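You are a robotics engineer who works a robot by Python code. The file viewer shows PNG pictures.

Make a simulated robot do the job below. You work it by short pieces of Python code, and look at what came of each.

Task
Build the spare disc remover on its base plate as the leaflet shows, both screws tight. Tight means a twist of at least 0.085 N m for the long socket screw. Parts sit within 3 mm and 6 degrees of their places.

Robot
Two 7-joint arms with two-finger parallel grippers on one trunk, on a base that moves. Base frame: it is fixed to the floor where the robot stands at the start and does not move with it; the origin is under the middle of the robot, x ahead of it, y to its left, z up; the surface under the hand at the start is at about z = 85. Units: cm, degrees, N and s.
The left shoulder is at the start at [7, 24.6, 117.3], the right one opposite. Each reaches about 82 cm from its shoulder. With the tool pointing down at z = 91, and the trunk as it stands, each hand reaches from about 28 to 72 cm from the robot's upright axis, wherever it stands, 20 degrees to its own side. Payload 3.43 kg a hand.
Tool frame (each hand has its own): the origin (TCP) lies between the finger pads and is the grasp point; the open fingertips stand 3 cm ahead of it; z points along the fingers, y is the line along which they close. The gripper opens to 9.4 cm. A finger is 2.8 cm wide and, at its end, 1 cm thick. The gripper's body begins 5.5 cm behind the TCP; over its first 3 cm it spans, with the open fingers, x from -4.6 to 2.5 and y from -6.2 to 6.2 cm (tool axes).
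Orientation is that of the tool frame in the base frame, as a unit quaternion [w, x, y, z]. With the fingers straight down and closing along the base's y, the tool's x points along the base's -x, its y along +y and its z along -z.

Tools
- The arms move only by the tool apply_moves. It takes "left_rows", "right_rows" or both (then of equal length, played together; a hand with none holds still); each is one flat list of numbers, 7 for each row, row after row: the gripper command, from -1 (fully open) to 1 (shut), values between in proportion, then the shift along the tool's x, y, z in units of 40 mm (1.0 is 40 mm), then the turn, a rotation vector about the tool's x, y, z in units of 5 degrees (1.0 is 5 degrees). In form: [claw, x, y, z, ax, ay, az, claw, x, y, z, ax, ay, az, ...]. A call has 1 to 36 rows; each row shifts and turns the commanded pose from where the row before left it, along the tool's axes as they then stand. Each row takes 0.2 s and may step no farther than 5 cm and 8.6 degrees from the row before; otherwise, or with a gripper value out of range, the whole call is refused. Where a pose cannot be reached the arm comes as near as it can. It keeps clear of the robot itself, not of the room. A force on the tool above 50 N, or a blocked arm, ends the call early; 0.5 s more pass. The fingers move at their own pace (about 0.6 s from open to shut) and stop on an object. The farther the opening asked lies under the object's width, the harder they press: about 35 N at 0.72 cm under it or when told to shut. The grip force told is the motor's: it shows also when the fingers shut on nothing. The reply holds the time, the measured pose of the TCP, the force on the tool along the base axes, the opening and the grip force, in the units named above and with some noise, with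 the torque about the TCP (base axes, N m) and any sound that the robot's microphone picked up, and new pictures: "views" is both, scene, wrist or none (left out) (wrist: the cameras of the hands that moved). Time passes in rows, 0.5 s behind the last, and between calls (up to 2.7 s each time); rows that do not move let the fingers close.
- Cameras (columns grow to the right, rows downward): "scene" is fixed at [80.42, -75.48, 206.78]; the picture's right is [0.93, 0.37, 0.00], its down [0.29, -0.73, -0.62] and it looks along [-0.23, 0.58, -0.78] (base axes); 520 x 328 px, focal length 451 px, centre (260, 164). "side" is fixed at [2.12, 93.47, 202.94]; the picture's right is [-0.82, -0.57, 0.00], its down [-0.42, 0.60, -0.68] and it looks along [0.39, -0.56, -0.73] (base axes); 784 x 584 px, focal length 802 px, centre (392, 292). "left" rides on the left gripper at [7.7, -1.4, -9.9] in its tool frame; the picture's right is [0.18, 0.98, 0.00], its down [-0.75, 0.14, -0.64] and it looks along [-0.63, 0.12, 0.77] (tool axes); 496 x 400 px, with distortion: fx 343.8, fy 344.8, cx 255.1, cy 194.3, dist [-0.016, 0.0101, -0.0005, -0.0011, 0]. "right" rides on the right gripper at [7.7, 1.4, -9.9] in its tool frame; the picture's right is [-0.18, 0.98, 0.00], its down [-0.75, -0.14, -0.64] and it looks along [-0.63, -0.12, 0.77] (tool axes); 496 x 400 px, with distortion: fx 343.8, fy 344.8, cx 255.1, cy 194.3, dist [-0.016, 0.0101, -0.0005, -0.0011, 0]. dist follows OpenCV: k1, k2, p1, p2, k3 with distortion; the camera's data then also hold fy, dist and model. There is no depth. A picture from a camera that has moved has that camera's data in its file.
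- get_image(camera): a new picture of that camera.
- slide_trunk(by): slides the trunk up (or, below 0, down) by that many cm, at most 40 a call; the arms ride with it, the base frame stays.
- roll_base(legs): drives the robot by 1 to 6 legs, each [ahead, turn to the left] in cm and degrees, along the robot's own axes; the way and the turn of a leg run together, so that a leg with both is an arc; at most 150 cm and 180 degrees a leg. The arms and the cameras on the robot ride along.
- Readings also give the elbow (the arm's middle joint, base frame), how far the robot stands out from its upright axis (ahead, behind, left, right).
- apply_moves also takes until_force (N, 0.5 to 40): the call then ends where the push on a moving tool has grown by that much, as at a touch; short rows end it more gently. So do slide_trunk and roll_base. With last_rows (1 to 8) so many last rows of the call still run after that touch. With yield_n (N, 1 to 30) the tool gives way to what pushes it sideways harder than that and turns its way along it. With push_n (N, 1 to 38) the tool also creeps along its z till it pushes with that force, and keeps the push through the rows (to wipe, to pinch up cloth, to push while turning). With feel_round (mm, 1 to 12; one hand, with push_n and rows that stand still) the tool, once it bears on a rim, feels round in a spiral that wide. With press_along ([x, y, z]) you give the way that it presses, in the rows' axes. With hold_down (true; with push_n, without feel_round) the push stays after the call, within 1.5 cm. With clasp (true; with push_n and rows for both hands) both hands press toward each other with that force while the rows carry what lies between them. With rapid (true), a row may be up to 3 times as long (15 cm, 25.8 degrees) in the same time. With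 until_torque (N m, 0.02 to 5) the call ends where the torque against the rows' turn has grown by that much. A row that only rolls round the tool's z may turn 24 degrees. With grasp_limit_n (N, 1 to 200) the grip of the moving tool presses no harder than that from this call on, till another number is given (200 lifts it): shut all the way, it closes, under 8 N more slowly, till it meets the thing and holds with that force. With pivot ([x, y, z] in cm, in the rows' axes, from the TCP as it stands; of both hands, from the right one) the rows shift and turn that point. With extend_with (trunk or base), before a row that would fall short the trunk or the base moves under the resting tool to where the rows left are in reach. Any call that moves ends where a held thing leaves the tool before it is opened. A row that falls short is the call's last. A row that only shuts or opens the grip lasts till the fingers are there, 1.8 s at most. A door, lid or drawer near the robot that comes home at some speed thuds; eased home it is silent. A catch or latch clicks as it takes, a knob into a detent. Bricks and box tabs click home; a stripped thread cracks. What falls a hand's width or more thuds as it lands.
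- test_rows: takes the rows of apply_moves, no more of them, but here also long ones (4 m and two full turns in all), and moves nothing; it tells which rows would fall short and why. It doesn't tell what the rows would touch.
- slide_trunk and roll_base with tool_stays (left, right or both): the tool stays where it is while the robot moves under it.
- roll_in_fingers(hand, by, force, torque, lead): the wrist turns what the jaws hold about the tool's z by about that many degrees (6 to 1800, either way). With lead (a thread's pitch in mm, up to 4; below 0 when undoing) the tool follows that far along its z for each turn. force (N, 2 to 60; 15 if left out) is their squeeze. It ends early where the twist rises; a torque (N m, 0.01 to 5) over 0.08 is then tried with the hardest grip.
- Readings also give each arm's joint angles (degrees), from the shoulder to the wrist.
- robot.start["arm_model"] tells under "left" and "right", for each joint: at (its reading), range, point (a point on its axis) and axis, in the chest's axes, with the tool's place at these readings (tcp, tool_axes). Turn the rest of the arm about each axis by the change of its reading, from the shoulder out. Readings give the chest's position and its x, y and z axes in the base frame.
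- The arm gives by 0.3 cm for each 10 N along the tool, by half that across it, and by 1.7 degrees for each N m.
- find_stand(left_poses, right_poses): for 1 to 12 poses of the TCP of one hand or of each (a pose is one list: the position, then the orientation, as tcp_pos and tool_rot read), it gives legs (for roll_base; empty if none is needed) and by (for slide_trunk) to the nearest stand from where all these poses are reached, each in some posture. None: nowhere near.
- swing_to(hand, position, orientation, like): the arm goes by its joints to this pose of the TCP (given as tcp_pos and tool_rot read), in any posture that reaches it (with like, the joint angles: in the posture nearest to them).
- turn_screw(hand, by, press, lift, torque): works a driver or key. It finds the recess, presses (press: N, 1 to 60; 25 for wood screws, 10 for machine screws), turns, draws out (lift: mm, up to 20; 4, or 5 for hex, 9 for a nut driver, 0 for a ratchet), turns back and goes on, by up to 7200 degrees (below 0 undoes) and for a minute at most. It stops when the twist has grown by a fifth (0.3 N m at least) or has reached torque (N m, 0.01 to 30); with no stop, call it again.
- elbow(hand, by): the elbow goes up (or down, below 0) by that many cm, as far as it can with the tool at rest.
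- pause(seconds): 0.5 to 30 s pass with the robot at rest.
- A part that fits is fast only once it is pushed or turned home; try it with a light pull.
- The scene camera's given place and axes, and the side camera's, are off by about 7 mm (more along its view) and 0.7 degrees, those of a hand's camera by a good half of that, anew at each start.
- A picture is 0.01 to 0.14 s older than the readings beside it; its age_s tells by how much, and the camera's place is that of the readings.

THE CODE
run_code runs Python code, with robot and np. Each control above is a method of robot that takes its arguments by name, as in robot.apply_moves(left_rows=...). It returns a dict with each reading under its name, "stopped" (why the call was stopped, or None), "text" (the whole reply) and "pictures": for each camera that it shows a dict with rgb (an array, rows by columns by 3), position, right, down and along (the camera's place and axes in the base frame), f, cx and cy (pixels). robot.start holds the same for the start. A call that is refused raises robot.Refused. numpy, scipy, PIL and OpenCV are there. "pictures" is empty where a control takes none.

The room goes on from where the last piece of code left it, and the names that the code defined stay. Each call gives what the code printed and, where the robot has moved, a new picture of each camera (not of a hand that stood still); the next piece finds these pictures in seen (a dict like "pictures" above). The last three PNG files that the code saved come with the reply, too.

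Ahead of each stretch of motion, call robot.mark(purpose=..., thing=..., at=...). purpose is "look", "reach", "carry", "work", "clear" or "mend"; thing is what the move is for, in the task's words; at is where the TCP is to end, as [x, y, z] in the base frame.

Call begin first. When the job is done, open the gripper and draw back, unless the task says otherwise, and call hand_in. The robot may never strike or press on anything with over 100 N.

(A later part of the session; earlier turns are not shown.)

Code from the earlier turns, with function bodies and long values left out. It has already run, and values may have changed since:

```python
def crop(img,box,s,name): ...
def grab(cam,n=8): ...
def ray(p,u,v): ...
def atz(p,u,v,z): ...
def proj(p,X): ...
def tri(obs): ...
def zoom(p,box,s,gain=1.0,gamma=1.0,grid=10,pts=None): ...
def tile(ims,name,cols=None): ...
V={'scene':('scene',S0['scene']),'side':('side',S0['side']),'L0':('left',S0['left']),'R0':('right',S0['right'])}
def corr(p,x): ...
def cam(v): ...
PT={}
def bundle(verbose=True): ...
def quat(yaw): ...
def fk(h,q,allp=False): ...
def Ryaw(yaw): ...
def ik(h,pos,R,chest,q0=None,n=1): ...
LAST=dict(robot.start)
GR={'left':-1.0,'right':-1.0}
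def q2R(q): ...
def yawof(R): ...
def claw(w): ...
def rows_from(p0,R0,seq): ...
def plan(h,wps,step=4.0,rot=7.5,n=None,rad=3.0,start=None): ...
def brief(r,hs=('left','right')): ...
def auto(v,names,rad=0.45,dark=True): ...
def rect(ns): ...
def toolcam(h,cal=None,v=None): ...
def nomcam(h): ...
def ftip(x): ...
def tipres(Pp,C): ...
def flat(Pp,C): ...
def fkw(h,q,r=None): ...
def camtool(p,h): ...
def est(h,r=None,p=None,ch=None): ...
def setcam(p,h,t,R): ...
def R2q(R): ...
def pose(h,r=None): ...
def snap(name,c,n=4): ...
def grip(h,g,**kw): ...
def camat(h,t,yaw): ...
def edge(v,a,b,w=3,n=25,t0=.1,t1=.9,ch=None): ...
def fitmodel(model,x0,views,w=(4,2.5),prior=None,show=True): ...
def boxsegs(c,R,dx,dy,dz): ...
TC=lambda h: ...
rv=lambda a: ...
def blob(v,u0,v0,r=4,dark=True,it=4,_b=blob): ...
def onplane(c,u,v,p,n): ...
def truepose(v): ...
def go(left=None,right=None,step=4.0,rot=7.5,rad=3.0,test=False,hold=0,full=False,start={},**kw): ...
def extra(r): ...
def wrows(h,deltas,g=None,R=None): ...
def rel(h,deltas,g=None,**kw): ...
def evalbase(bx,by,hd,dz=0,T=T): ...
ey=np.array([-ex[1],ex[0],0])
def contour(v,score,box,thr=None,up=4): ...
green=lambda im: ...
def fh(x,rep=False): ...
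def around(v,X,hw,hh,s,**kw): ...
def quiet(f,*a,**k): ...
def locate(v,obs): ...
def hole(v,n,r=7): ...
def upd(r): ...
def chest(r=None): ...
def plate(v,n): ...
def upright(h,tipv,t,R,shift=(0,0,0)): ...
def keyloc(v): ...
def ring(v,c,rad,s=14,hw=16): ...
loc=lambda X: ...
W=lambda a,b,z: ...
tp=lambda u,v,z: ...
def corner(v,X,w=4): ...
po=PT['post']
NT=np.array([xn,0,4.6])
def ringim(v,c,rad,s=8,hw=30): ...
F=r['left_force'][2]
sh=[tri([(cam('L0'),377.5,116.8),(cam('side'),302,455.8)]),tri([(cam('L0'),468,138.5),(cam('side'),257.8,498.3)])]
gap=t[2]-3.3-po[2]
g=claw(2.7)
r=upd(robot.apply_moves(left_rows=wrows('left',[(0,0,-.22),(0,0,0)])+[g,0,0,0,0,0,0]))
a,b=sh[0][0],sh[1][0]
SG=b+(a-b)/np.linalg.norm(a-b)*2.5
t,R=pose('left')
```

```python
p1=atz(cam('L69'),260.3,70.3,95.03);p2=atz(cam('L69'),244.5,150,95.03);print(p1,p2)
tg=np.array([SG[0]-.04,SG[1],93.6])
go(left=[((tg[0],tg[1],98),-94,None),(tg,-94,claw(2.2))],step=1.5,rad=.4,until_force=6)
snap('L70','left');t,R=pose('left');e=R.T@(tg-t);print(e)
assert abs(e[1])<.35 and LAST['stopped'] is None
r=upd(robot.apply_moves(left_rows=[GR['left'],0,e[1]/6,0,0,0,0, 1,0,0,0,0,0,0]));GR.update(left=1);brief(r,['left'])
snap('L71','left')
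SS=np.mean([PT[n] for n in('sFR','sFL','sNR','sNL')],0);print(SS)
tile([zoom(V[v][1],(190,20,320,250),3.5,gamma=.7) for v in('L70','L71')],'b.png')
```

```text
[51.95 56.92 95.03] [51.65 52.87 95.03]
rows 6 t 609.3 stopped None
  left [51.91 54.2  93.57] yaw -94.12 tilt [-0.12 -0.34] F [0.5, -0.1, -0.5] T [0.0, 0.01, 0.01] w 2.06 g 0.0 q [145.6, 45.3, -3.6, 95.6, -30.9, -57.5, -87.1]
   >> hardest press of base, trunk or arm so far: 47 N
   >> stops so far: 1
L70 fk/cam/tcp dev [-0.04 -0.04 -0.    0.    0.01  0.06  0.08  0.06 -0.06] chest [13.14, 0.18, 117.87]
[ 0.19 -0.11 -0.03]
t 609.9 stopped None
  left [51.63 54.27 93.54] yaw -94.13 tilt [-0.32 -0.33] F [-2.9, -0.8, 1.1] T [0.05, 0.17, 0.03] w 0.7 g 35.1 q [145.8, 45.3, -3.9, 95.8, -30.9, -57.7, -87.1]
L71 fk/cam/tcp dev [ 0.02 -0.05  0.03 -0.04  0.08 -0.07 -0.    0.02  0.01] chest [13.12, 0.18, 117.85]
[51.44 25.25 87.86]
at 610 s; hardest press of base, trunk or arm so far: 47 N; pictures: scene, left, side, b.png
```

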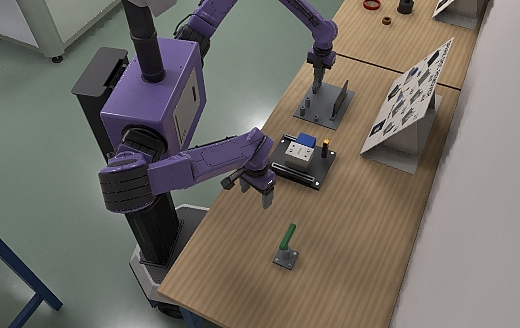

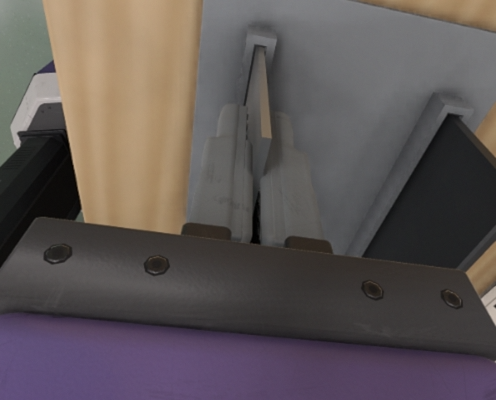

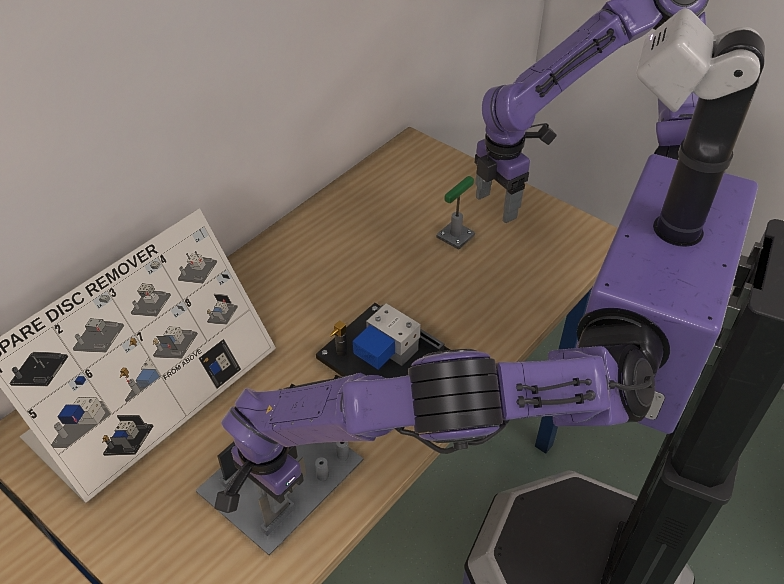

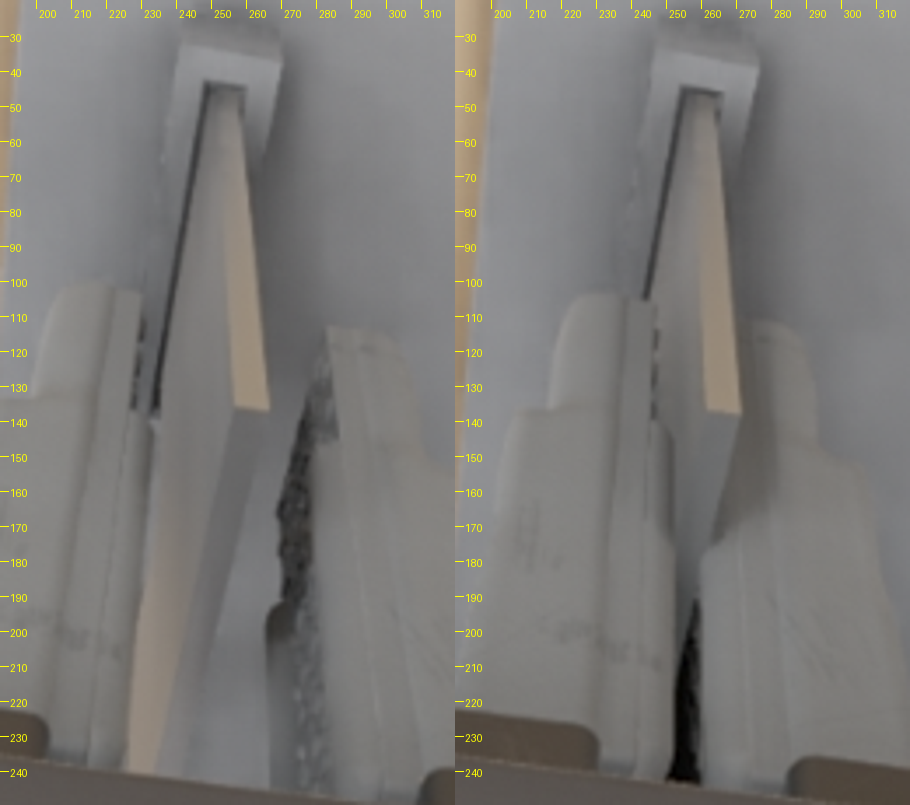

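```python
robot.mark(purpose='carry',thing='steel blade of the disc remover',at=[SS[0],SS[1],94.5])
t,R=pose('left');ZB=t[2]-85.33;print(ZB)
BT=np.array([.15,0,ZB]);tg=SS+[0,0,1.6]-Ryaw(-4)@BT
go(left=[((t[0],t[1],97.6),-94.1,None),((t[0],t[1]-3.5,100),-85,None),((tg[0],tg[1]+3.5,99.8),-4,None),((tg[0],tg[1],99),-4,None),(tg,-4,None)],step=2.5,rad=[1.5,1.5,1.5,.5],hold=1)
snap('L72','left');snap('side72','side',8);snap('scene72','scene',6)
t,R=pose('left');ax=[t+R@(BT+[s*2.5,0,0]) for s in(1,-1)]+[PT[n] for n in('sFR','sFL','sNR','sNL')]
tile([zoom(V['L72'][1],(205,0,305,125),7,gamma=.7,pts=proj(cam('L72'),ax+[PT['bNL']])),around('side72',ax,32,36,12,gamma=.7)],'a.png')
```

```text
8.205373531115754
rows 18 t 614.1 stopped None
  left [51.7  25.02 97.48] yaw -3.98 tilt [0.44 0.09] F [0.1, -0.8, -1.1] T [-0.03, 0.06, -0.03] w 0.69 g 35.6 q [156.7, -7.0, 9.1, 121.7, 14.8, -39.2, 3.4]
   >> hardest press of base, trunk or arm so far: 47 N
   >> stops so far: 1
L72 fk/cam/tcp dev [-0.   -0.04  0.01 -0.03  0.01 -0.01  0.03  0.07 -0.  ] chest [13.26, 0.17, 117.24]
at 614 s; hardest press of base, trunk or arm so far: 47 N; pictures: scene, left, side, a.png
```

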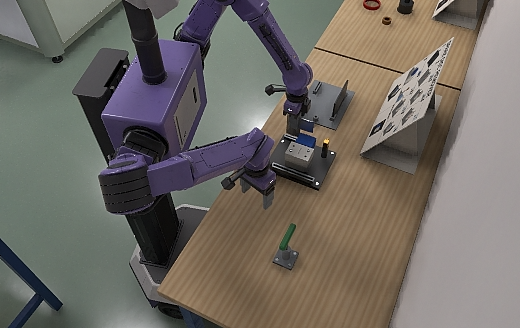

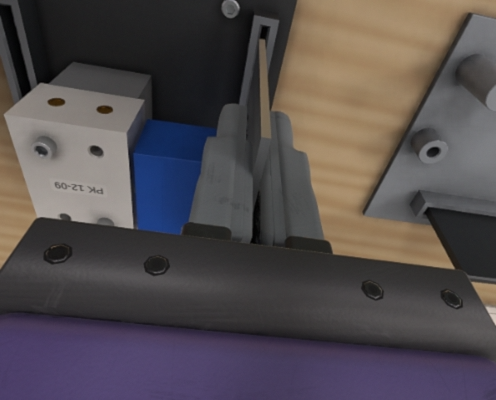

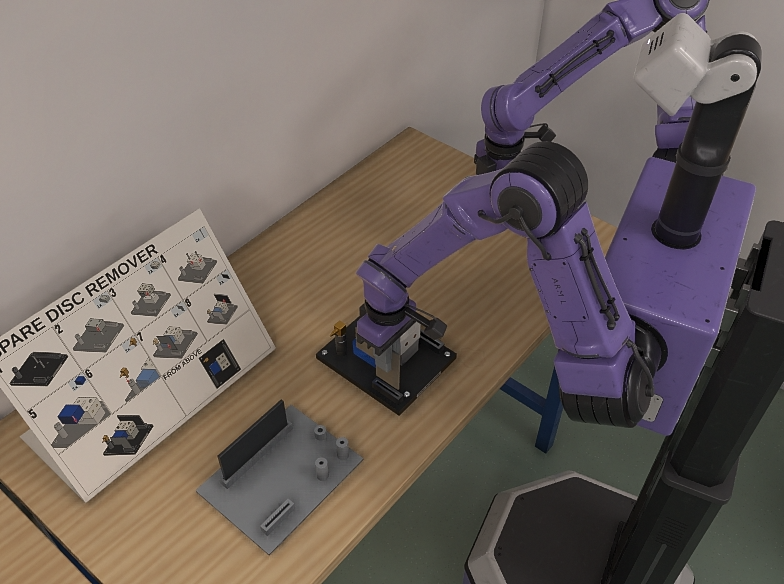

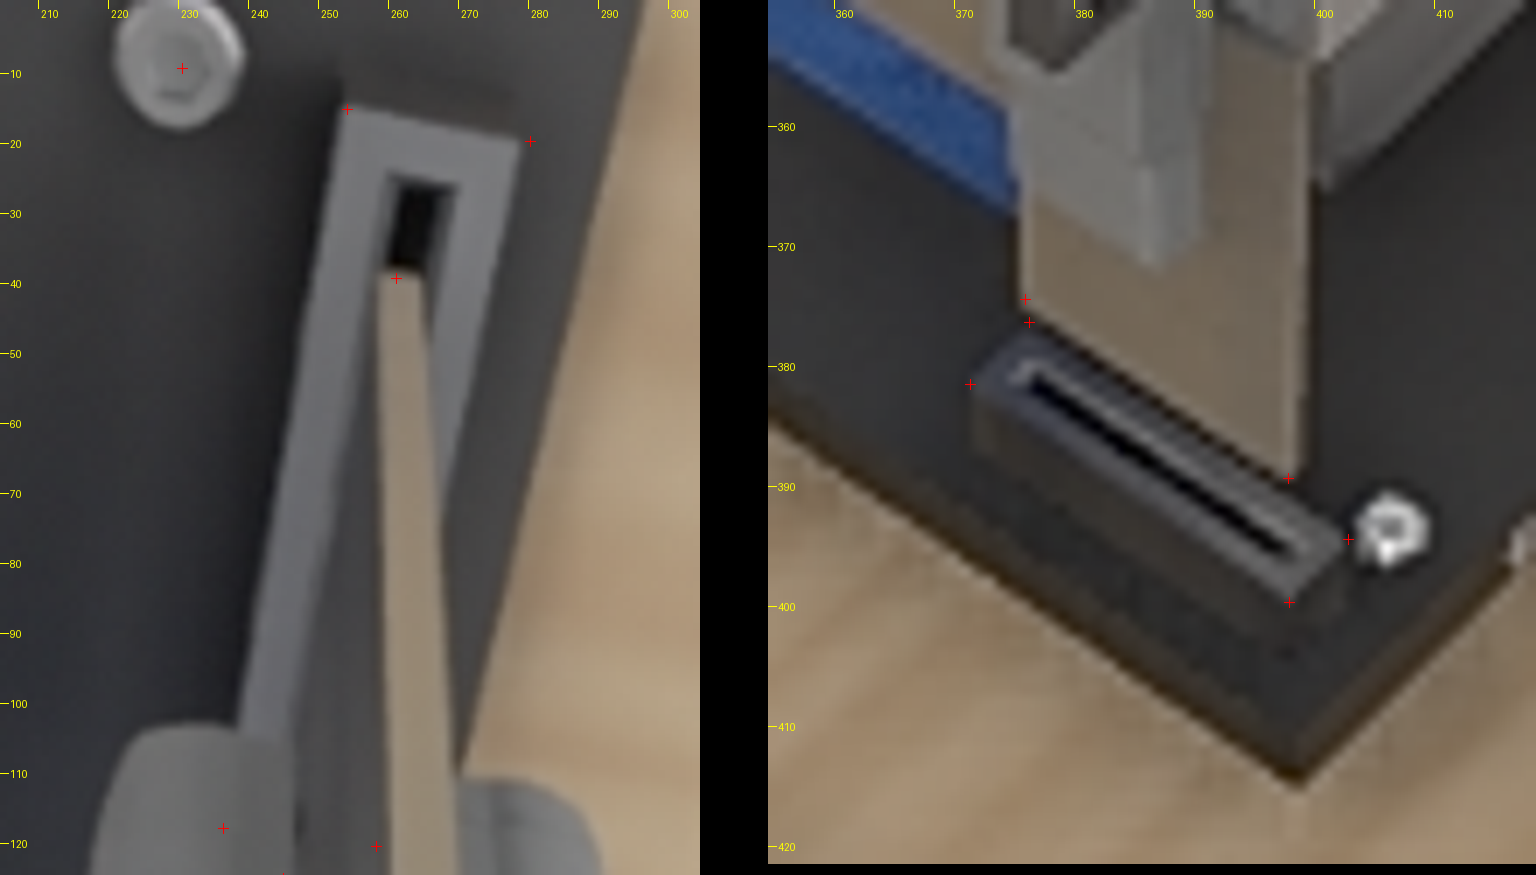

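```python
t,R=locate('L72',[('sNR',(253.2,14.3)),('sNL',(279,19.5)),('cpA',hole('L72','cpA',9))])
c=TC('left');BE=tp(261.6,38.3,ZB);print('edge in tool',BE,tp(266.3,137,-1.47))
SE=atz(cam('L72'),264.2,26.3,87.76);print('slot end',SE,loc(SE),loc(SS),'blade edge',loc(t+R@BE))
print('side',[loc(atz(cam('side72'),u,v,(t+R@BE)[2])) for u,v in[(375.3,374.8),(398.9,388.8)]])
aim=W(loc(SE)[0]+.04,loc(SS)[1],87.86)
tg=aim+[0,0,.35]-Ryaw(-4)@BE;d=tg-t;print(d)
go(left=[(t+d*[.75,.75,1],-4,None)],step=.8,start={'left':(t,R)},hold=1)
snap('L73','left');snap('side73','side',8)
t,R=locate('L73',[('cpA',hole('L73','cpA',9)),('bNL',blob('L73',*proj(cam('L73'),PT['bNL'])[0],12,False))]);e=t+R@BE-aim;print(e,yawof(R))
ax=[t+R@BE,aim]+[PT[n] for n in('sFR','sFL','sNR','sNL')]
tile([zoom(V['L73'][1],(205,0,305,80),7,gamma=.7,pts=proj(cam('L73'),ax+[PT['bNL']])),around('side73',ax,28,24,12,gamma=.7)],'b.png')
```

```text
L72 adj [ 0.04  0.06 -0.06 -0.01  0.03 -0.02] res [-0.01  0.24  0.27 -0.45 -0.14  0.32]
edge in tool [2.7  0.01 8.21] [ 2.67  0.03 -1.47]
slot end [48.9  25.43 87.76] [-8.53  8.79 87.76] [-5.98  8.78 87.86] blade edge [-8.34  8.66 89.34]
side [array([-3.28,  8.75, 89.34]), array([-8.38,  8.44, 89.34])]
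[-0.07  0.15 -1.15]
rows 4 t 615.2 stopped None
  left [51.75 25.38 96.42] yaw -4.02 tilt [-0.16 -0.05] F [-0.6, 0.4, -1.9] T [-0.02, 0.03, -0.03] w 0.69 g 35.0 q [154.6, -6.7, 8.5, 121.2, 14.3, -38.2, 2.6]
   >> hardest press of base, trunk or arm so far: 47 N
   >> stops so far: 1
L73 fk/cam/tcp dev [-0.07 -0.08  0.    0.04  0.14  0.04  0.1   0.02 -0.04] chest [13.28, 0.16, 117.24]
L73 adj [-0.02  0.08  0.02 -0.06 -0.02  0.01] res [-0.15 -0.02  0.11  0.22]
[0.19 0.14 0.41] -4.03923346391901
at 615 s; hardest press of base, trunk or arm so far: 47 N; pictures: scene, left, side, b.png
```

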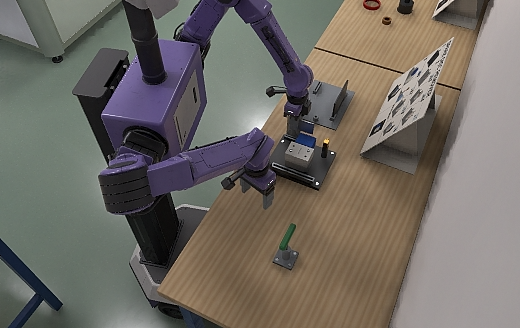

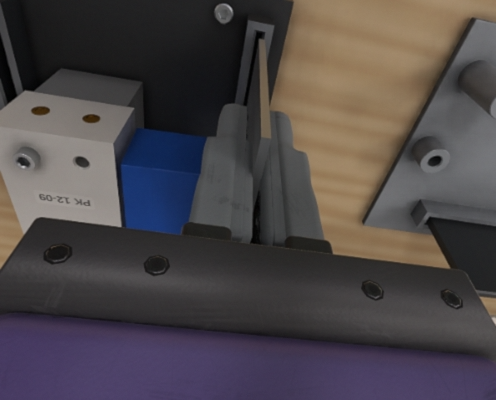

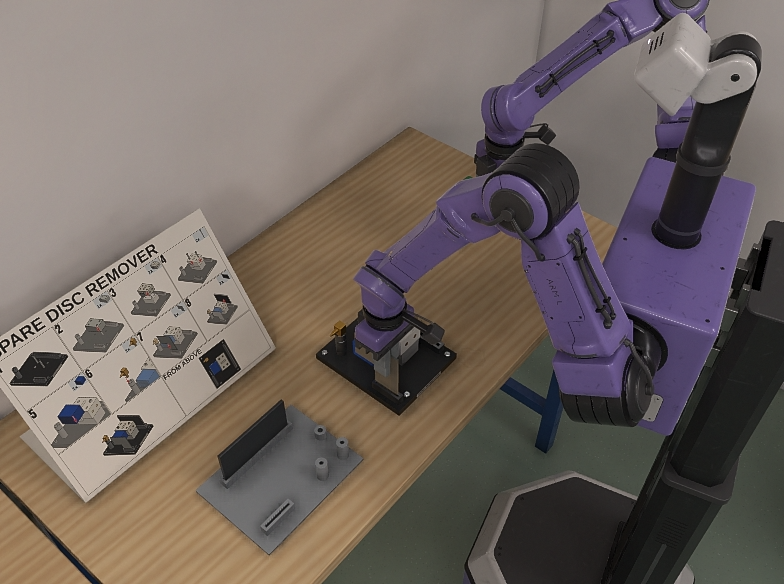

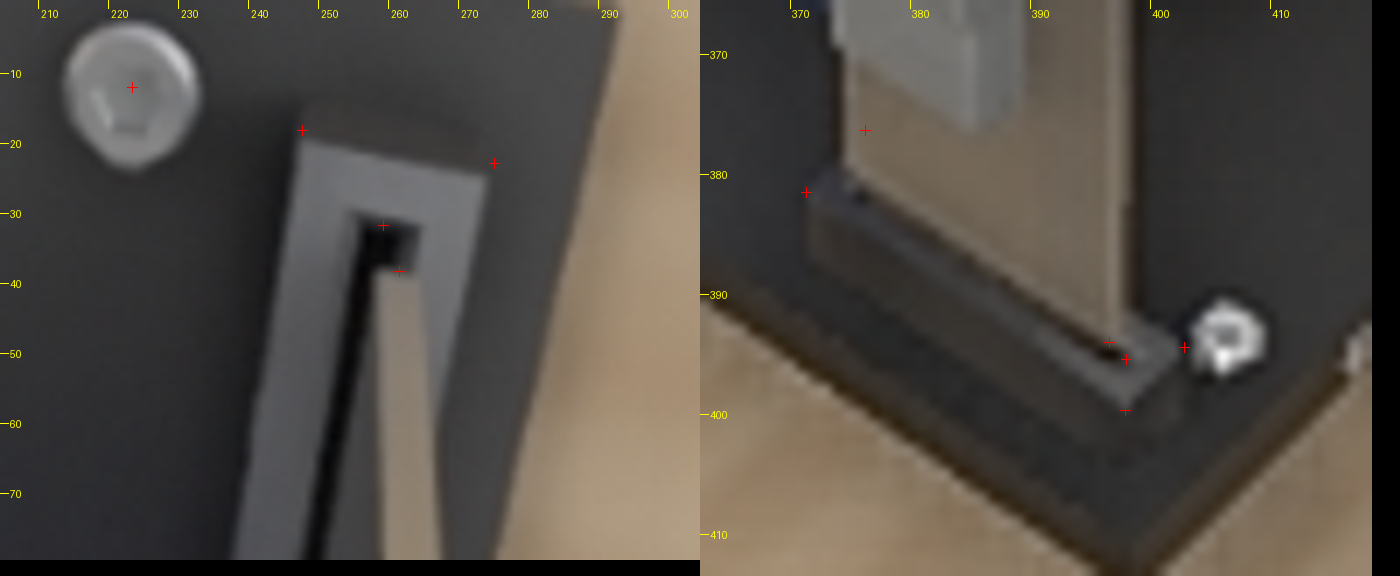

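```python
t,R=locate('L73',[('sNR',(247.3,19.2)),('sNL',(274.1,24.6))]);e=t+R@BE-aim;print(e)
r=rel('left',[(-e[0]*.7,-e[1]*.7,-.08),(0,0,-.1)]+[(0,0,-.18)]*4+[(0,0,-.25)]*6,until_force=6)
snap('L74','left');t,R=pose('left');print(t+R@BE-aim,(t+R@BE)[2])
```

```text
L73 adj [ 0.01  0.03  0.01 -0.02  0.01 -0.01] res [-0.29  0.4   0.31 -0.33]
[0.13 0.17 0.38]
t 618.4 stopped stopped in row 12 (left hand): the force on the tool changed by as much as was asked; the commanded pose now lies on the row's line, as far along as the tool got
  left [51.69 25.26 94.32] yaw -4.07 tilt [-0.1  -0.07] F [0.5, -1.0, -0.2] T [0.01, -0.03, 0.01] w 0.69 g 34.6 q [151.1, -7.2, 8.4, 120.9, 13.4, -34.4, 1.6]
   >> hardest press of base, trunk or arm so far: 47 N
   >> stops so far: 1
   >> stopped in row 12 (left hand): the force on the tool changed by as much as was asked; the commanded pose now lies on the row's line, as far along as the tool got
L74 fk/cam/tcp dev [-0.03 -0.06  0.01  0.08  0.06 -0.01 -0.02  0.06 -0.02] chest [13.24, 0.14, 117.23]
[ 0.05  0.03 -1.74] 86.11987864669996
at 618 s; hardest press of base, trunk or arm so far: 47 N; pictures: scene, left, side
```

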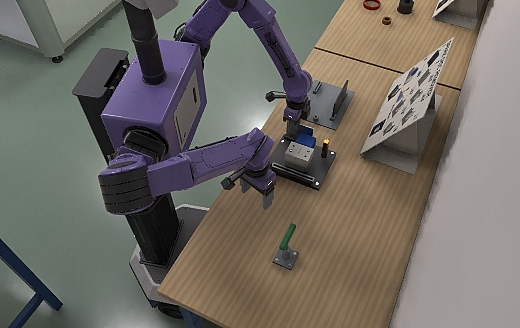

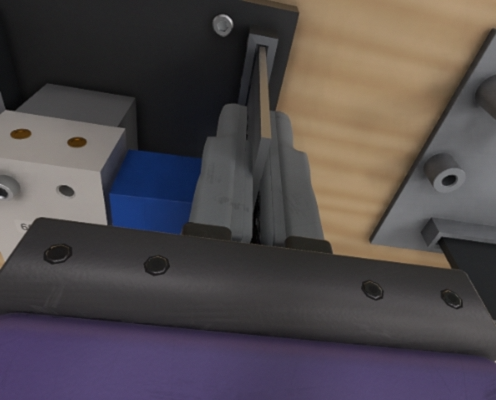

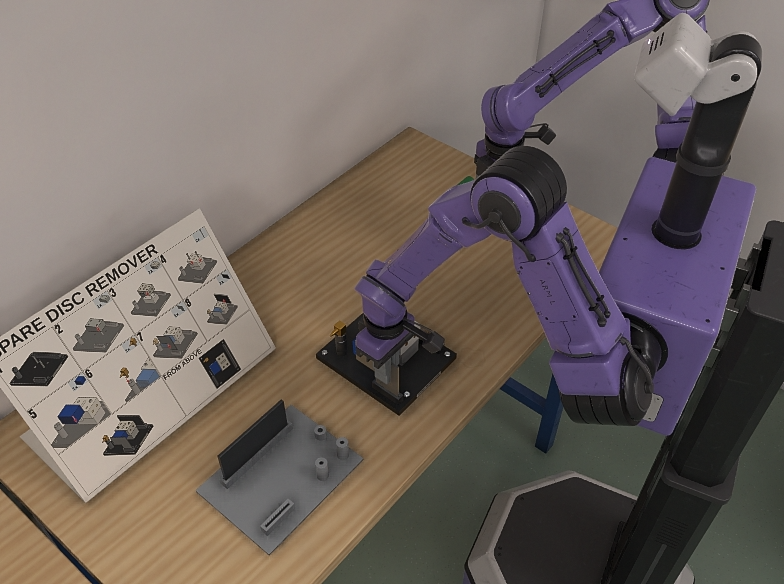

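```python
robot.mark(purpose='work',thing='steel blade of the disc remover',at=[t[0],t[1],t[2]])
r=upd(robot.apply_moves(left_rows=[1,0,0,0,0,0,0]*4,push_n=18));brief(r,['left']);extra(r)
snap('L75','left');t,R=pose('left');print((t+R@BE)[2])
for v in('L72','L75'): print(edge(v,(262,136.5),(270,137.5),w=6,n=3).mean(0))
bk=[tri([(cam('L0'),278.5,183.5),(cam('side'),282,399.3)]),tri([(cam('scene'),347,79.5),(cam('side'),218,455.5)])];print(bk)
tile([zoom(V['L69'][1],(380,50,480,150),5,gamma=.5,pts=proj(cam('L69'),[bk[1][0]])),zoom(V['L22'][1],(30,30,130,130),5,gamma=.5,pts=proj(cam('L22'),[bk[0][0]])),zoom(V['L33'][1],(200,130,450,260),3.5,gamma=.5,pts=proj(cam('L33'),[bk[0][0],bk[1][0]]))],'a.png',2)
```

```text
t 619.4 stopped None
  left [51.73 25.22 94.35] yaw -4.04 tilt [0.36 0.06] F [-1.7, 0.9, 15.2] T [0.04, -0.1, -0.01] w 0.69 g 35.2 q [151.0, -7.4, 8.4, 120.9, 13.3, -33.8, 1.5]
   >> left_mean force: [-1.11, 0.45, 10.14]
   >> right_mean force: [0.02, 0.29, -0.12]
   >> hardest press of base, trunk or arm so far: 47 N
   >> stops so far: 1
L75 fk/cam/tcp dev [ 0.08  0.    0.01 -0.05 -0.05  0.05 -0.11  0.05 -0.07] chest [13.16, 0.18, 117.32]
86.12414755024369
[265.95 137.36]
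[265.95 137.38]
[(array([61.53, 40.74, 93.8 ]), [array([-0.,  0.]), array([0., 0.])]), (array([62.51, 54.58, 93.79]), [array([ 0.2, -0.1]), array([0.5, 0.2])])]
at 619 s; hardest press of base, trunk or arm so far: 47 N; pictures: scene, side, a.png
```

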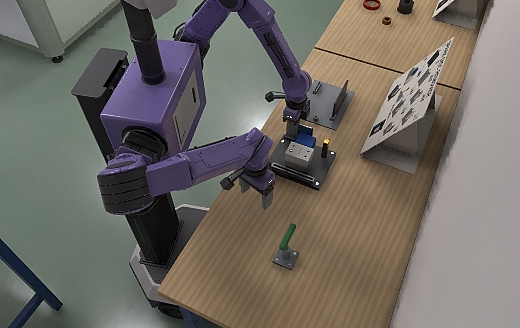

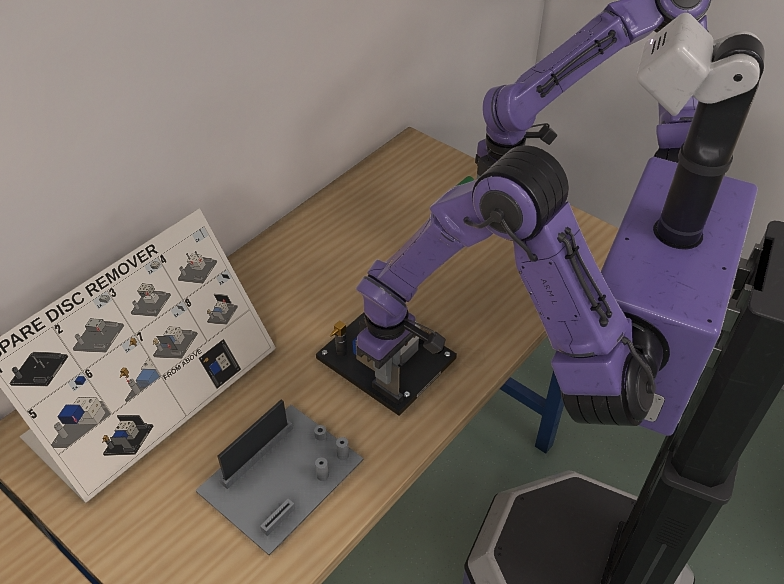

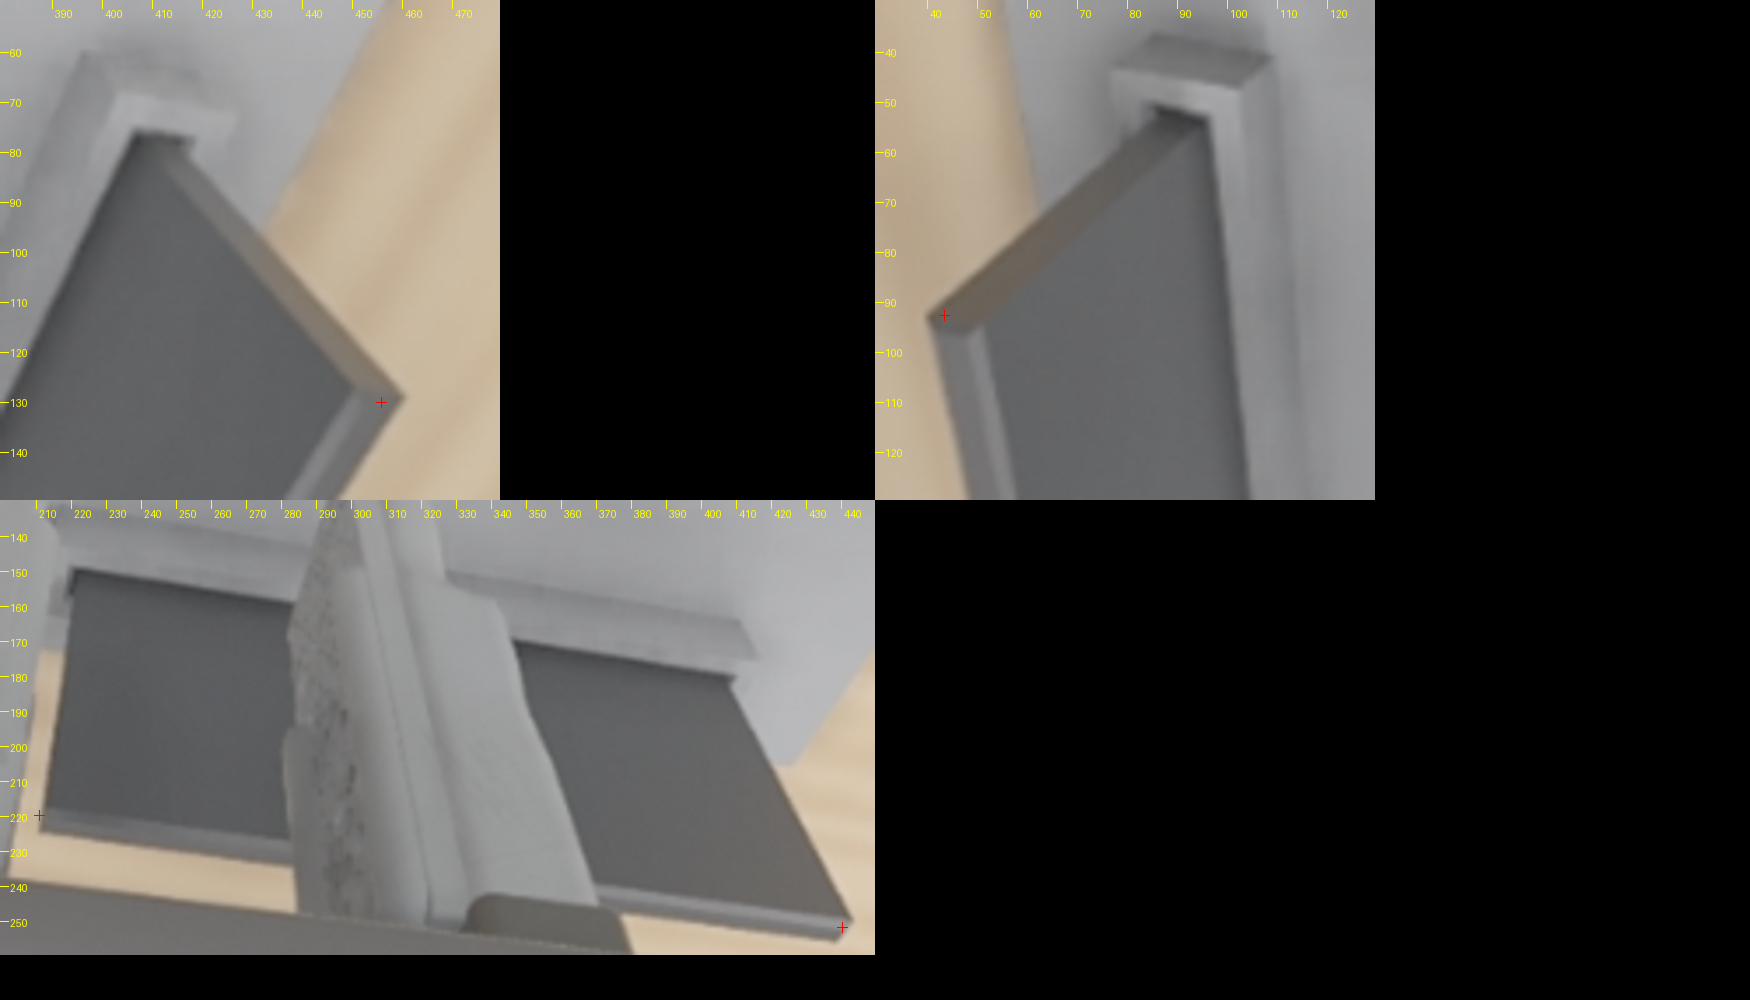

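```python
robot.mark(purpose='clear',thing='steel blade of the disc remover',at=[t[0],t[1],100.5])
g=claw(2.2)
r=upd(robot.apply_moves(left_rows=wrows('left',[(0,0,.55),(0,0,0)])+[g,0,0,0,0,0,0]));GR['left']=g;brief(r,['left'])
a,b=bk[0][0],bk[1][0];KG=(a+b)/2;print(KG,np.linalg.norm(a-b),np.degrees(np.arctan2(*(b-a)[1::-1])))
robot.mark(purpose='reach',thing='black guard plate of the disc remover',at=[KG[0],KG[1],95])
t,R=pose('left')
go(left=[((t[0],t[1],101.2),-4,None),((KG[0]-.6,KG[1]-1.3,99.8),-92,claw(2.6)),((KG[0],KG[1],98),-94,None)],step=3,rad=[1.6,1],hold=1)
snap('L76','left');snap('side76','side',6);snap('scene76','scene',6)
tile([zoom(V['L76'][1],(200,0,320,250),4,gamma=.5,pts=proj(cam('L76'),[a,b])),zoom(V['side76'][1],(310,290,460,420),6,gamma=.7)],'b.png')
```

```text
t 620.4 stopped None
  left [51.71 25.28 94.22] yaw -4.08 tilt [0.03 0.04] F [-0.5, -0.3, -0.1] T [0.01, -0.01, -0.01] w 2.19 g 0.1 q [150.9, -7.3, 8.3, 120.9, 13.2, -34.0, 1.5]
[62.02 47.66 93.8 ] 13.87245265369613 85.94080684950696
rows 16 t 624.2 stopped None
  left [61.91 47.76 97.93] yaw -93.82 tilt [-0.2  -0.15] F [-0.4, 0.2, 0.0] T [0.0, 0.0, 0.02] w 2.5 g 0.0 q [134.7, 32.2, 11.0, 81.5, -17.6, -68.2, -79.7]
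   >> hardest press of base, trunk or arm so far: 47 N
   >> stops so far: 1
L76 fk/cam/tcp dev [-0.03  0.02 -0.01 -0.06  0.07 -0.01  0.12 -0.1   0.02] chest [13.23, 0.24, 117.31]
at 624 s; hardest press of base, trunk or arm so far: 47 N; pictures: scene, left, side, b.png
```

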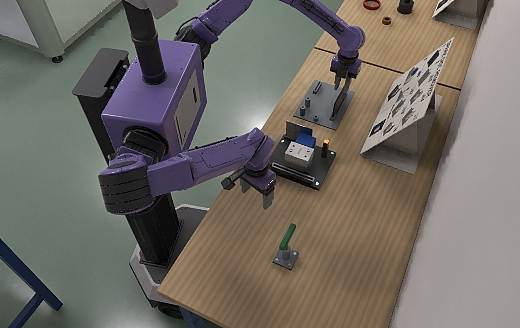

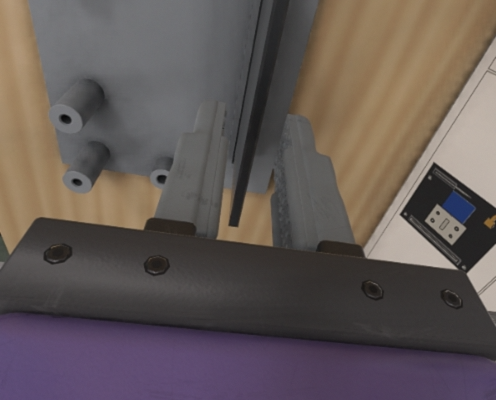

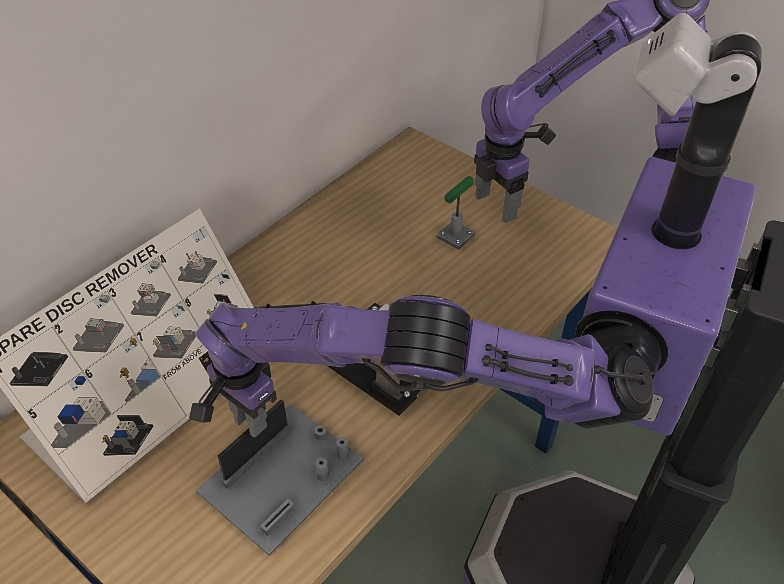

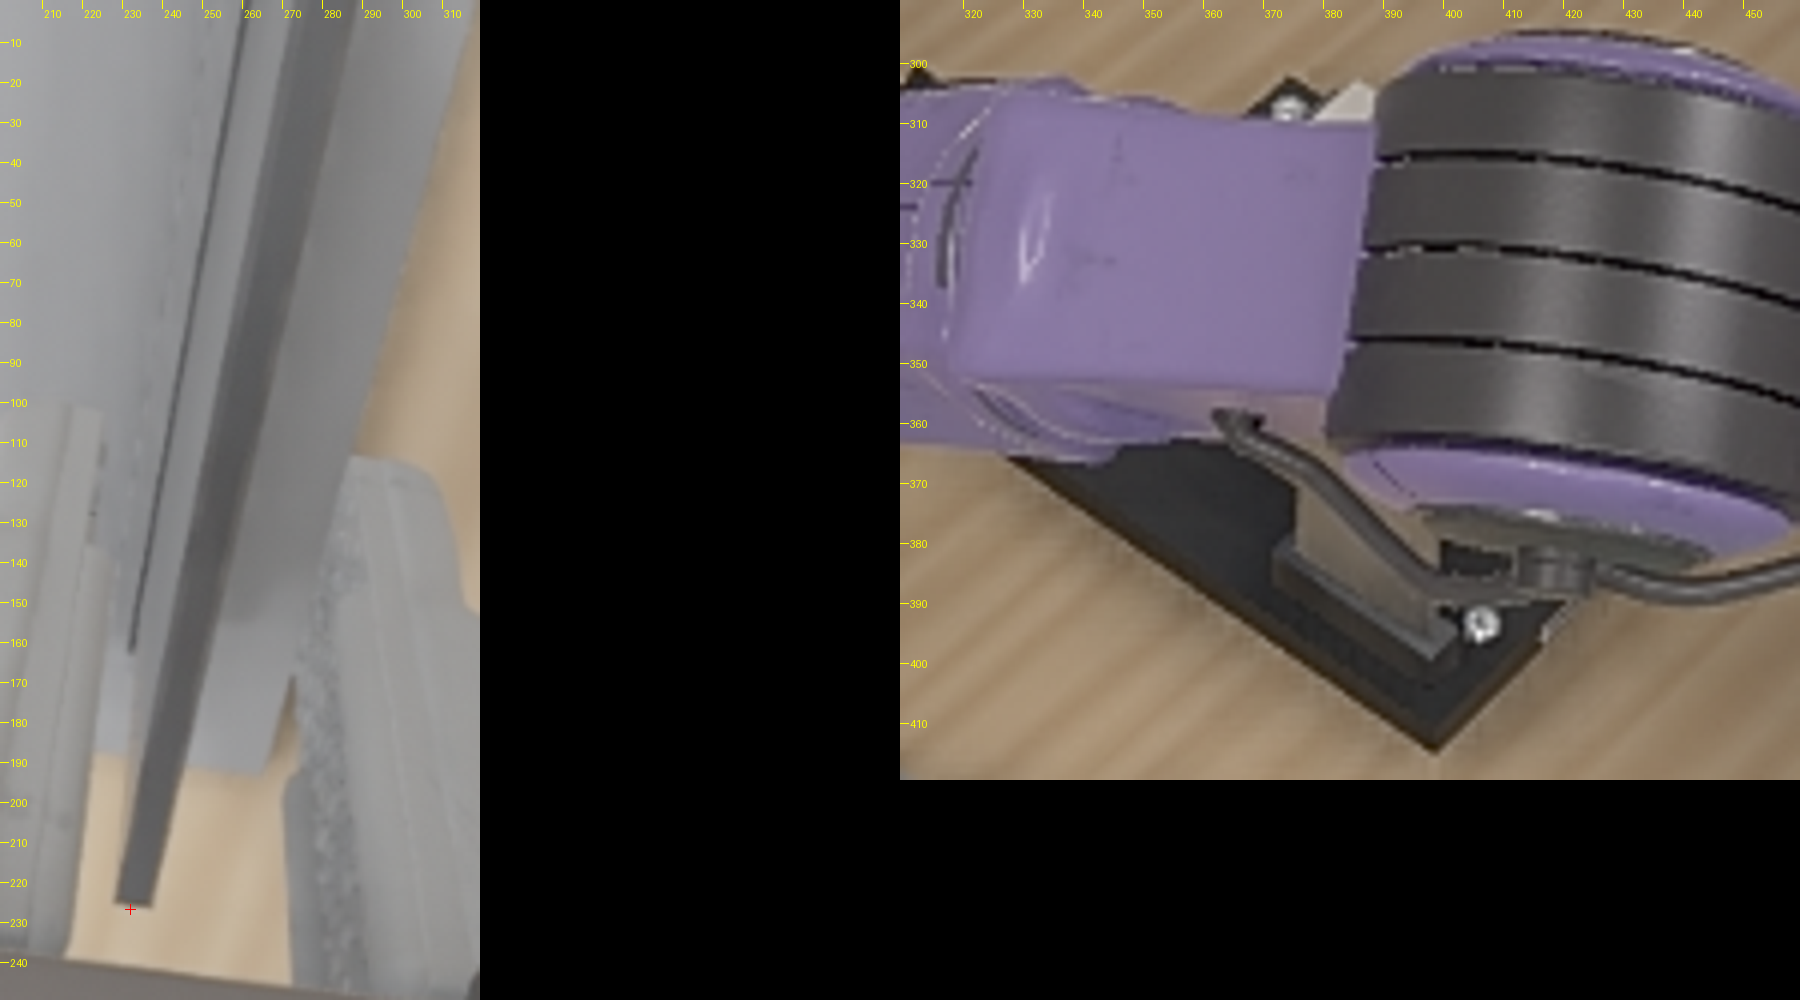

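```python
def zc(v,box,s,lo,hi,pts=None): return zoom(np.clip((V[v][1]['rgb']-lo)*255/(hi-lo),0,255),box,s,pts=pts)
snap('L76','left',12)
tile([zc('L76',(250,0,300,50),11,15,110),zc('L76',(215,190,265,240),11,15,150),zc('L19',(15,95,65,145),11,15,110),zc('L22',(25,70,75,120),11,15,110),zc('L69',(425,105,475,155),11,15,130),zc('L33',(400,215,450,265),11,15,130)],'a.png',3)
tile([zc('L27',(410,165,460,215),11,15,130),zoom(V['L76'][1],(395,155,496,280),7,gamma=.7)],'b.png')
```

```text
L76 fk/cam/tcp dev [-0.03  0.02 -0.01 -0.06  0.07 -0.01  0.12 -0.1   0.02] chest [13.23, 0.24, 117.31]
at 624 s; hardest press of base, trunk or arm so far: 47 N; pictures: a.png, b.png
```

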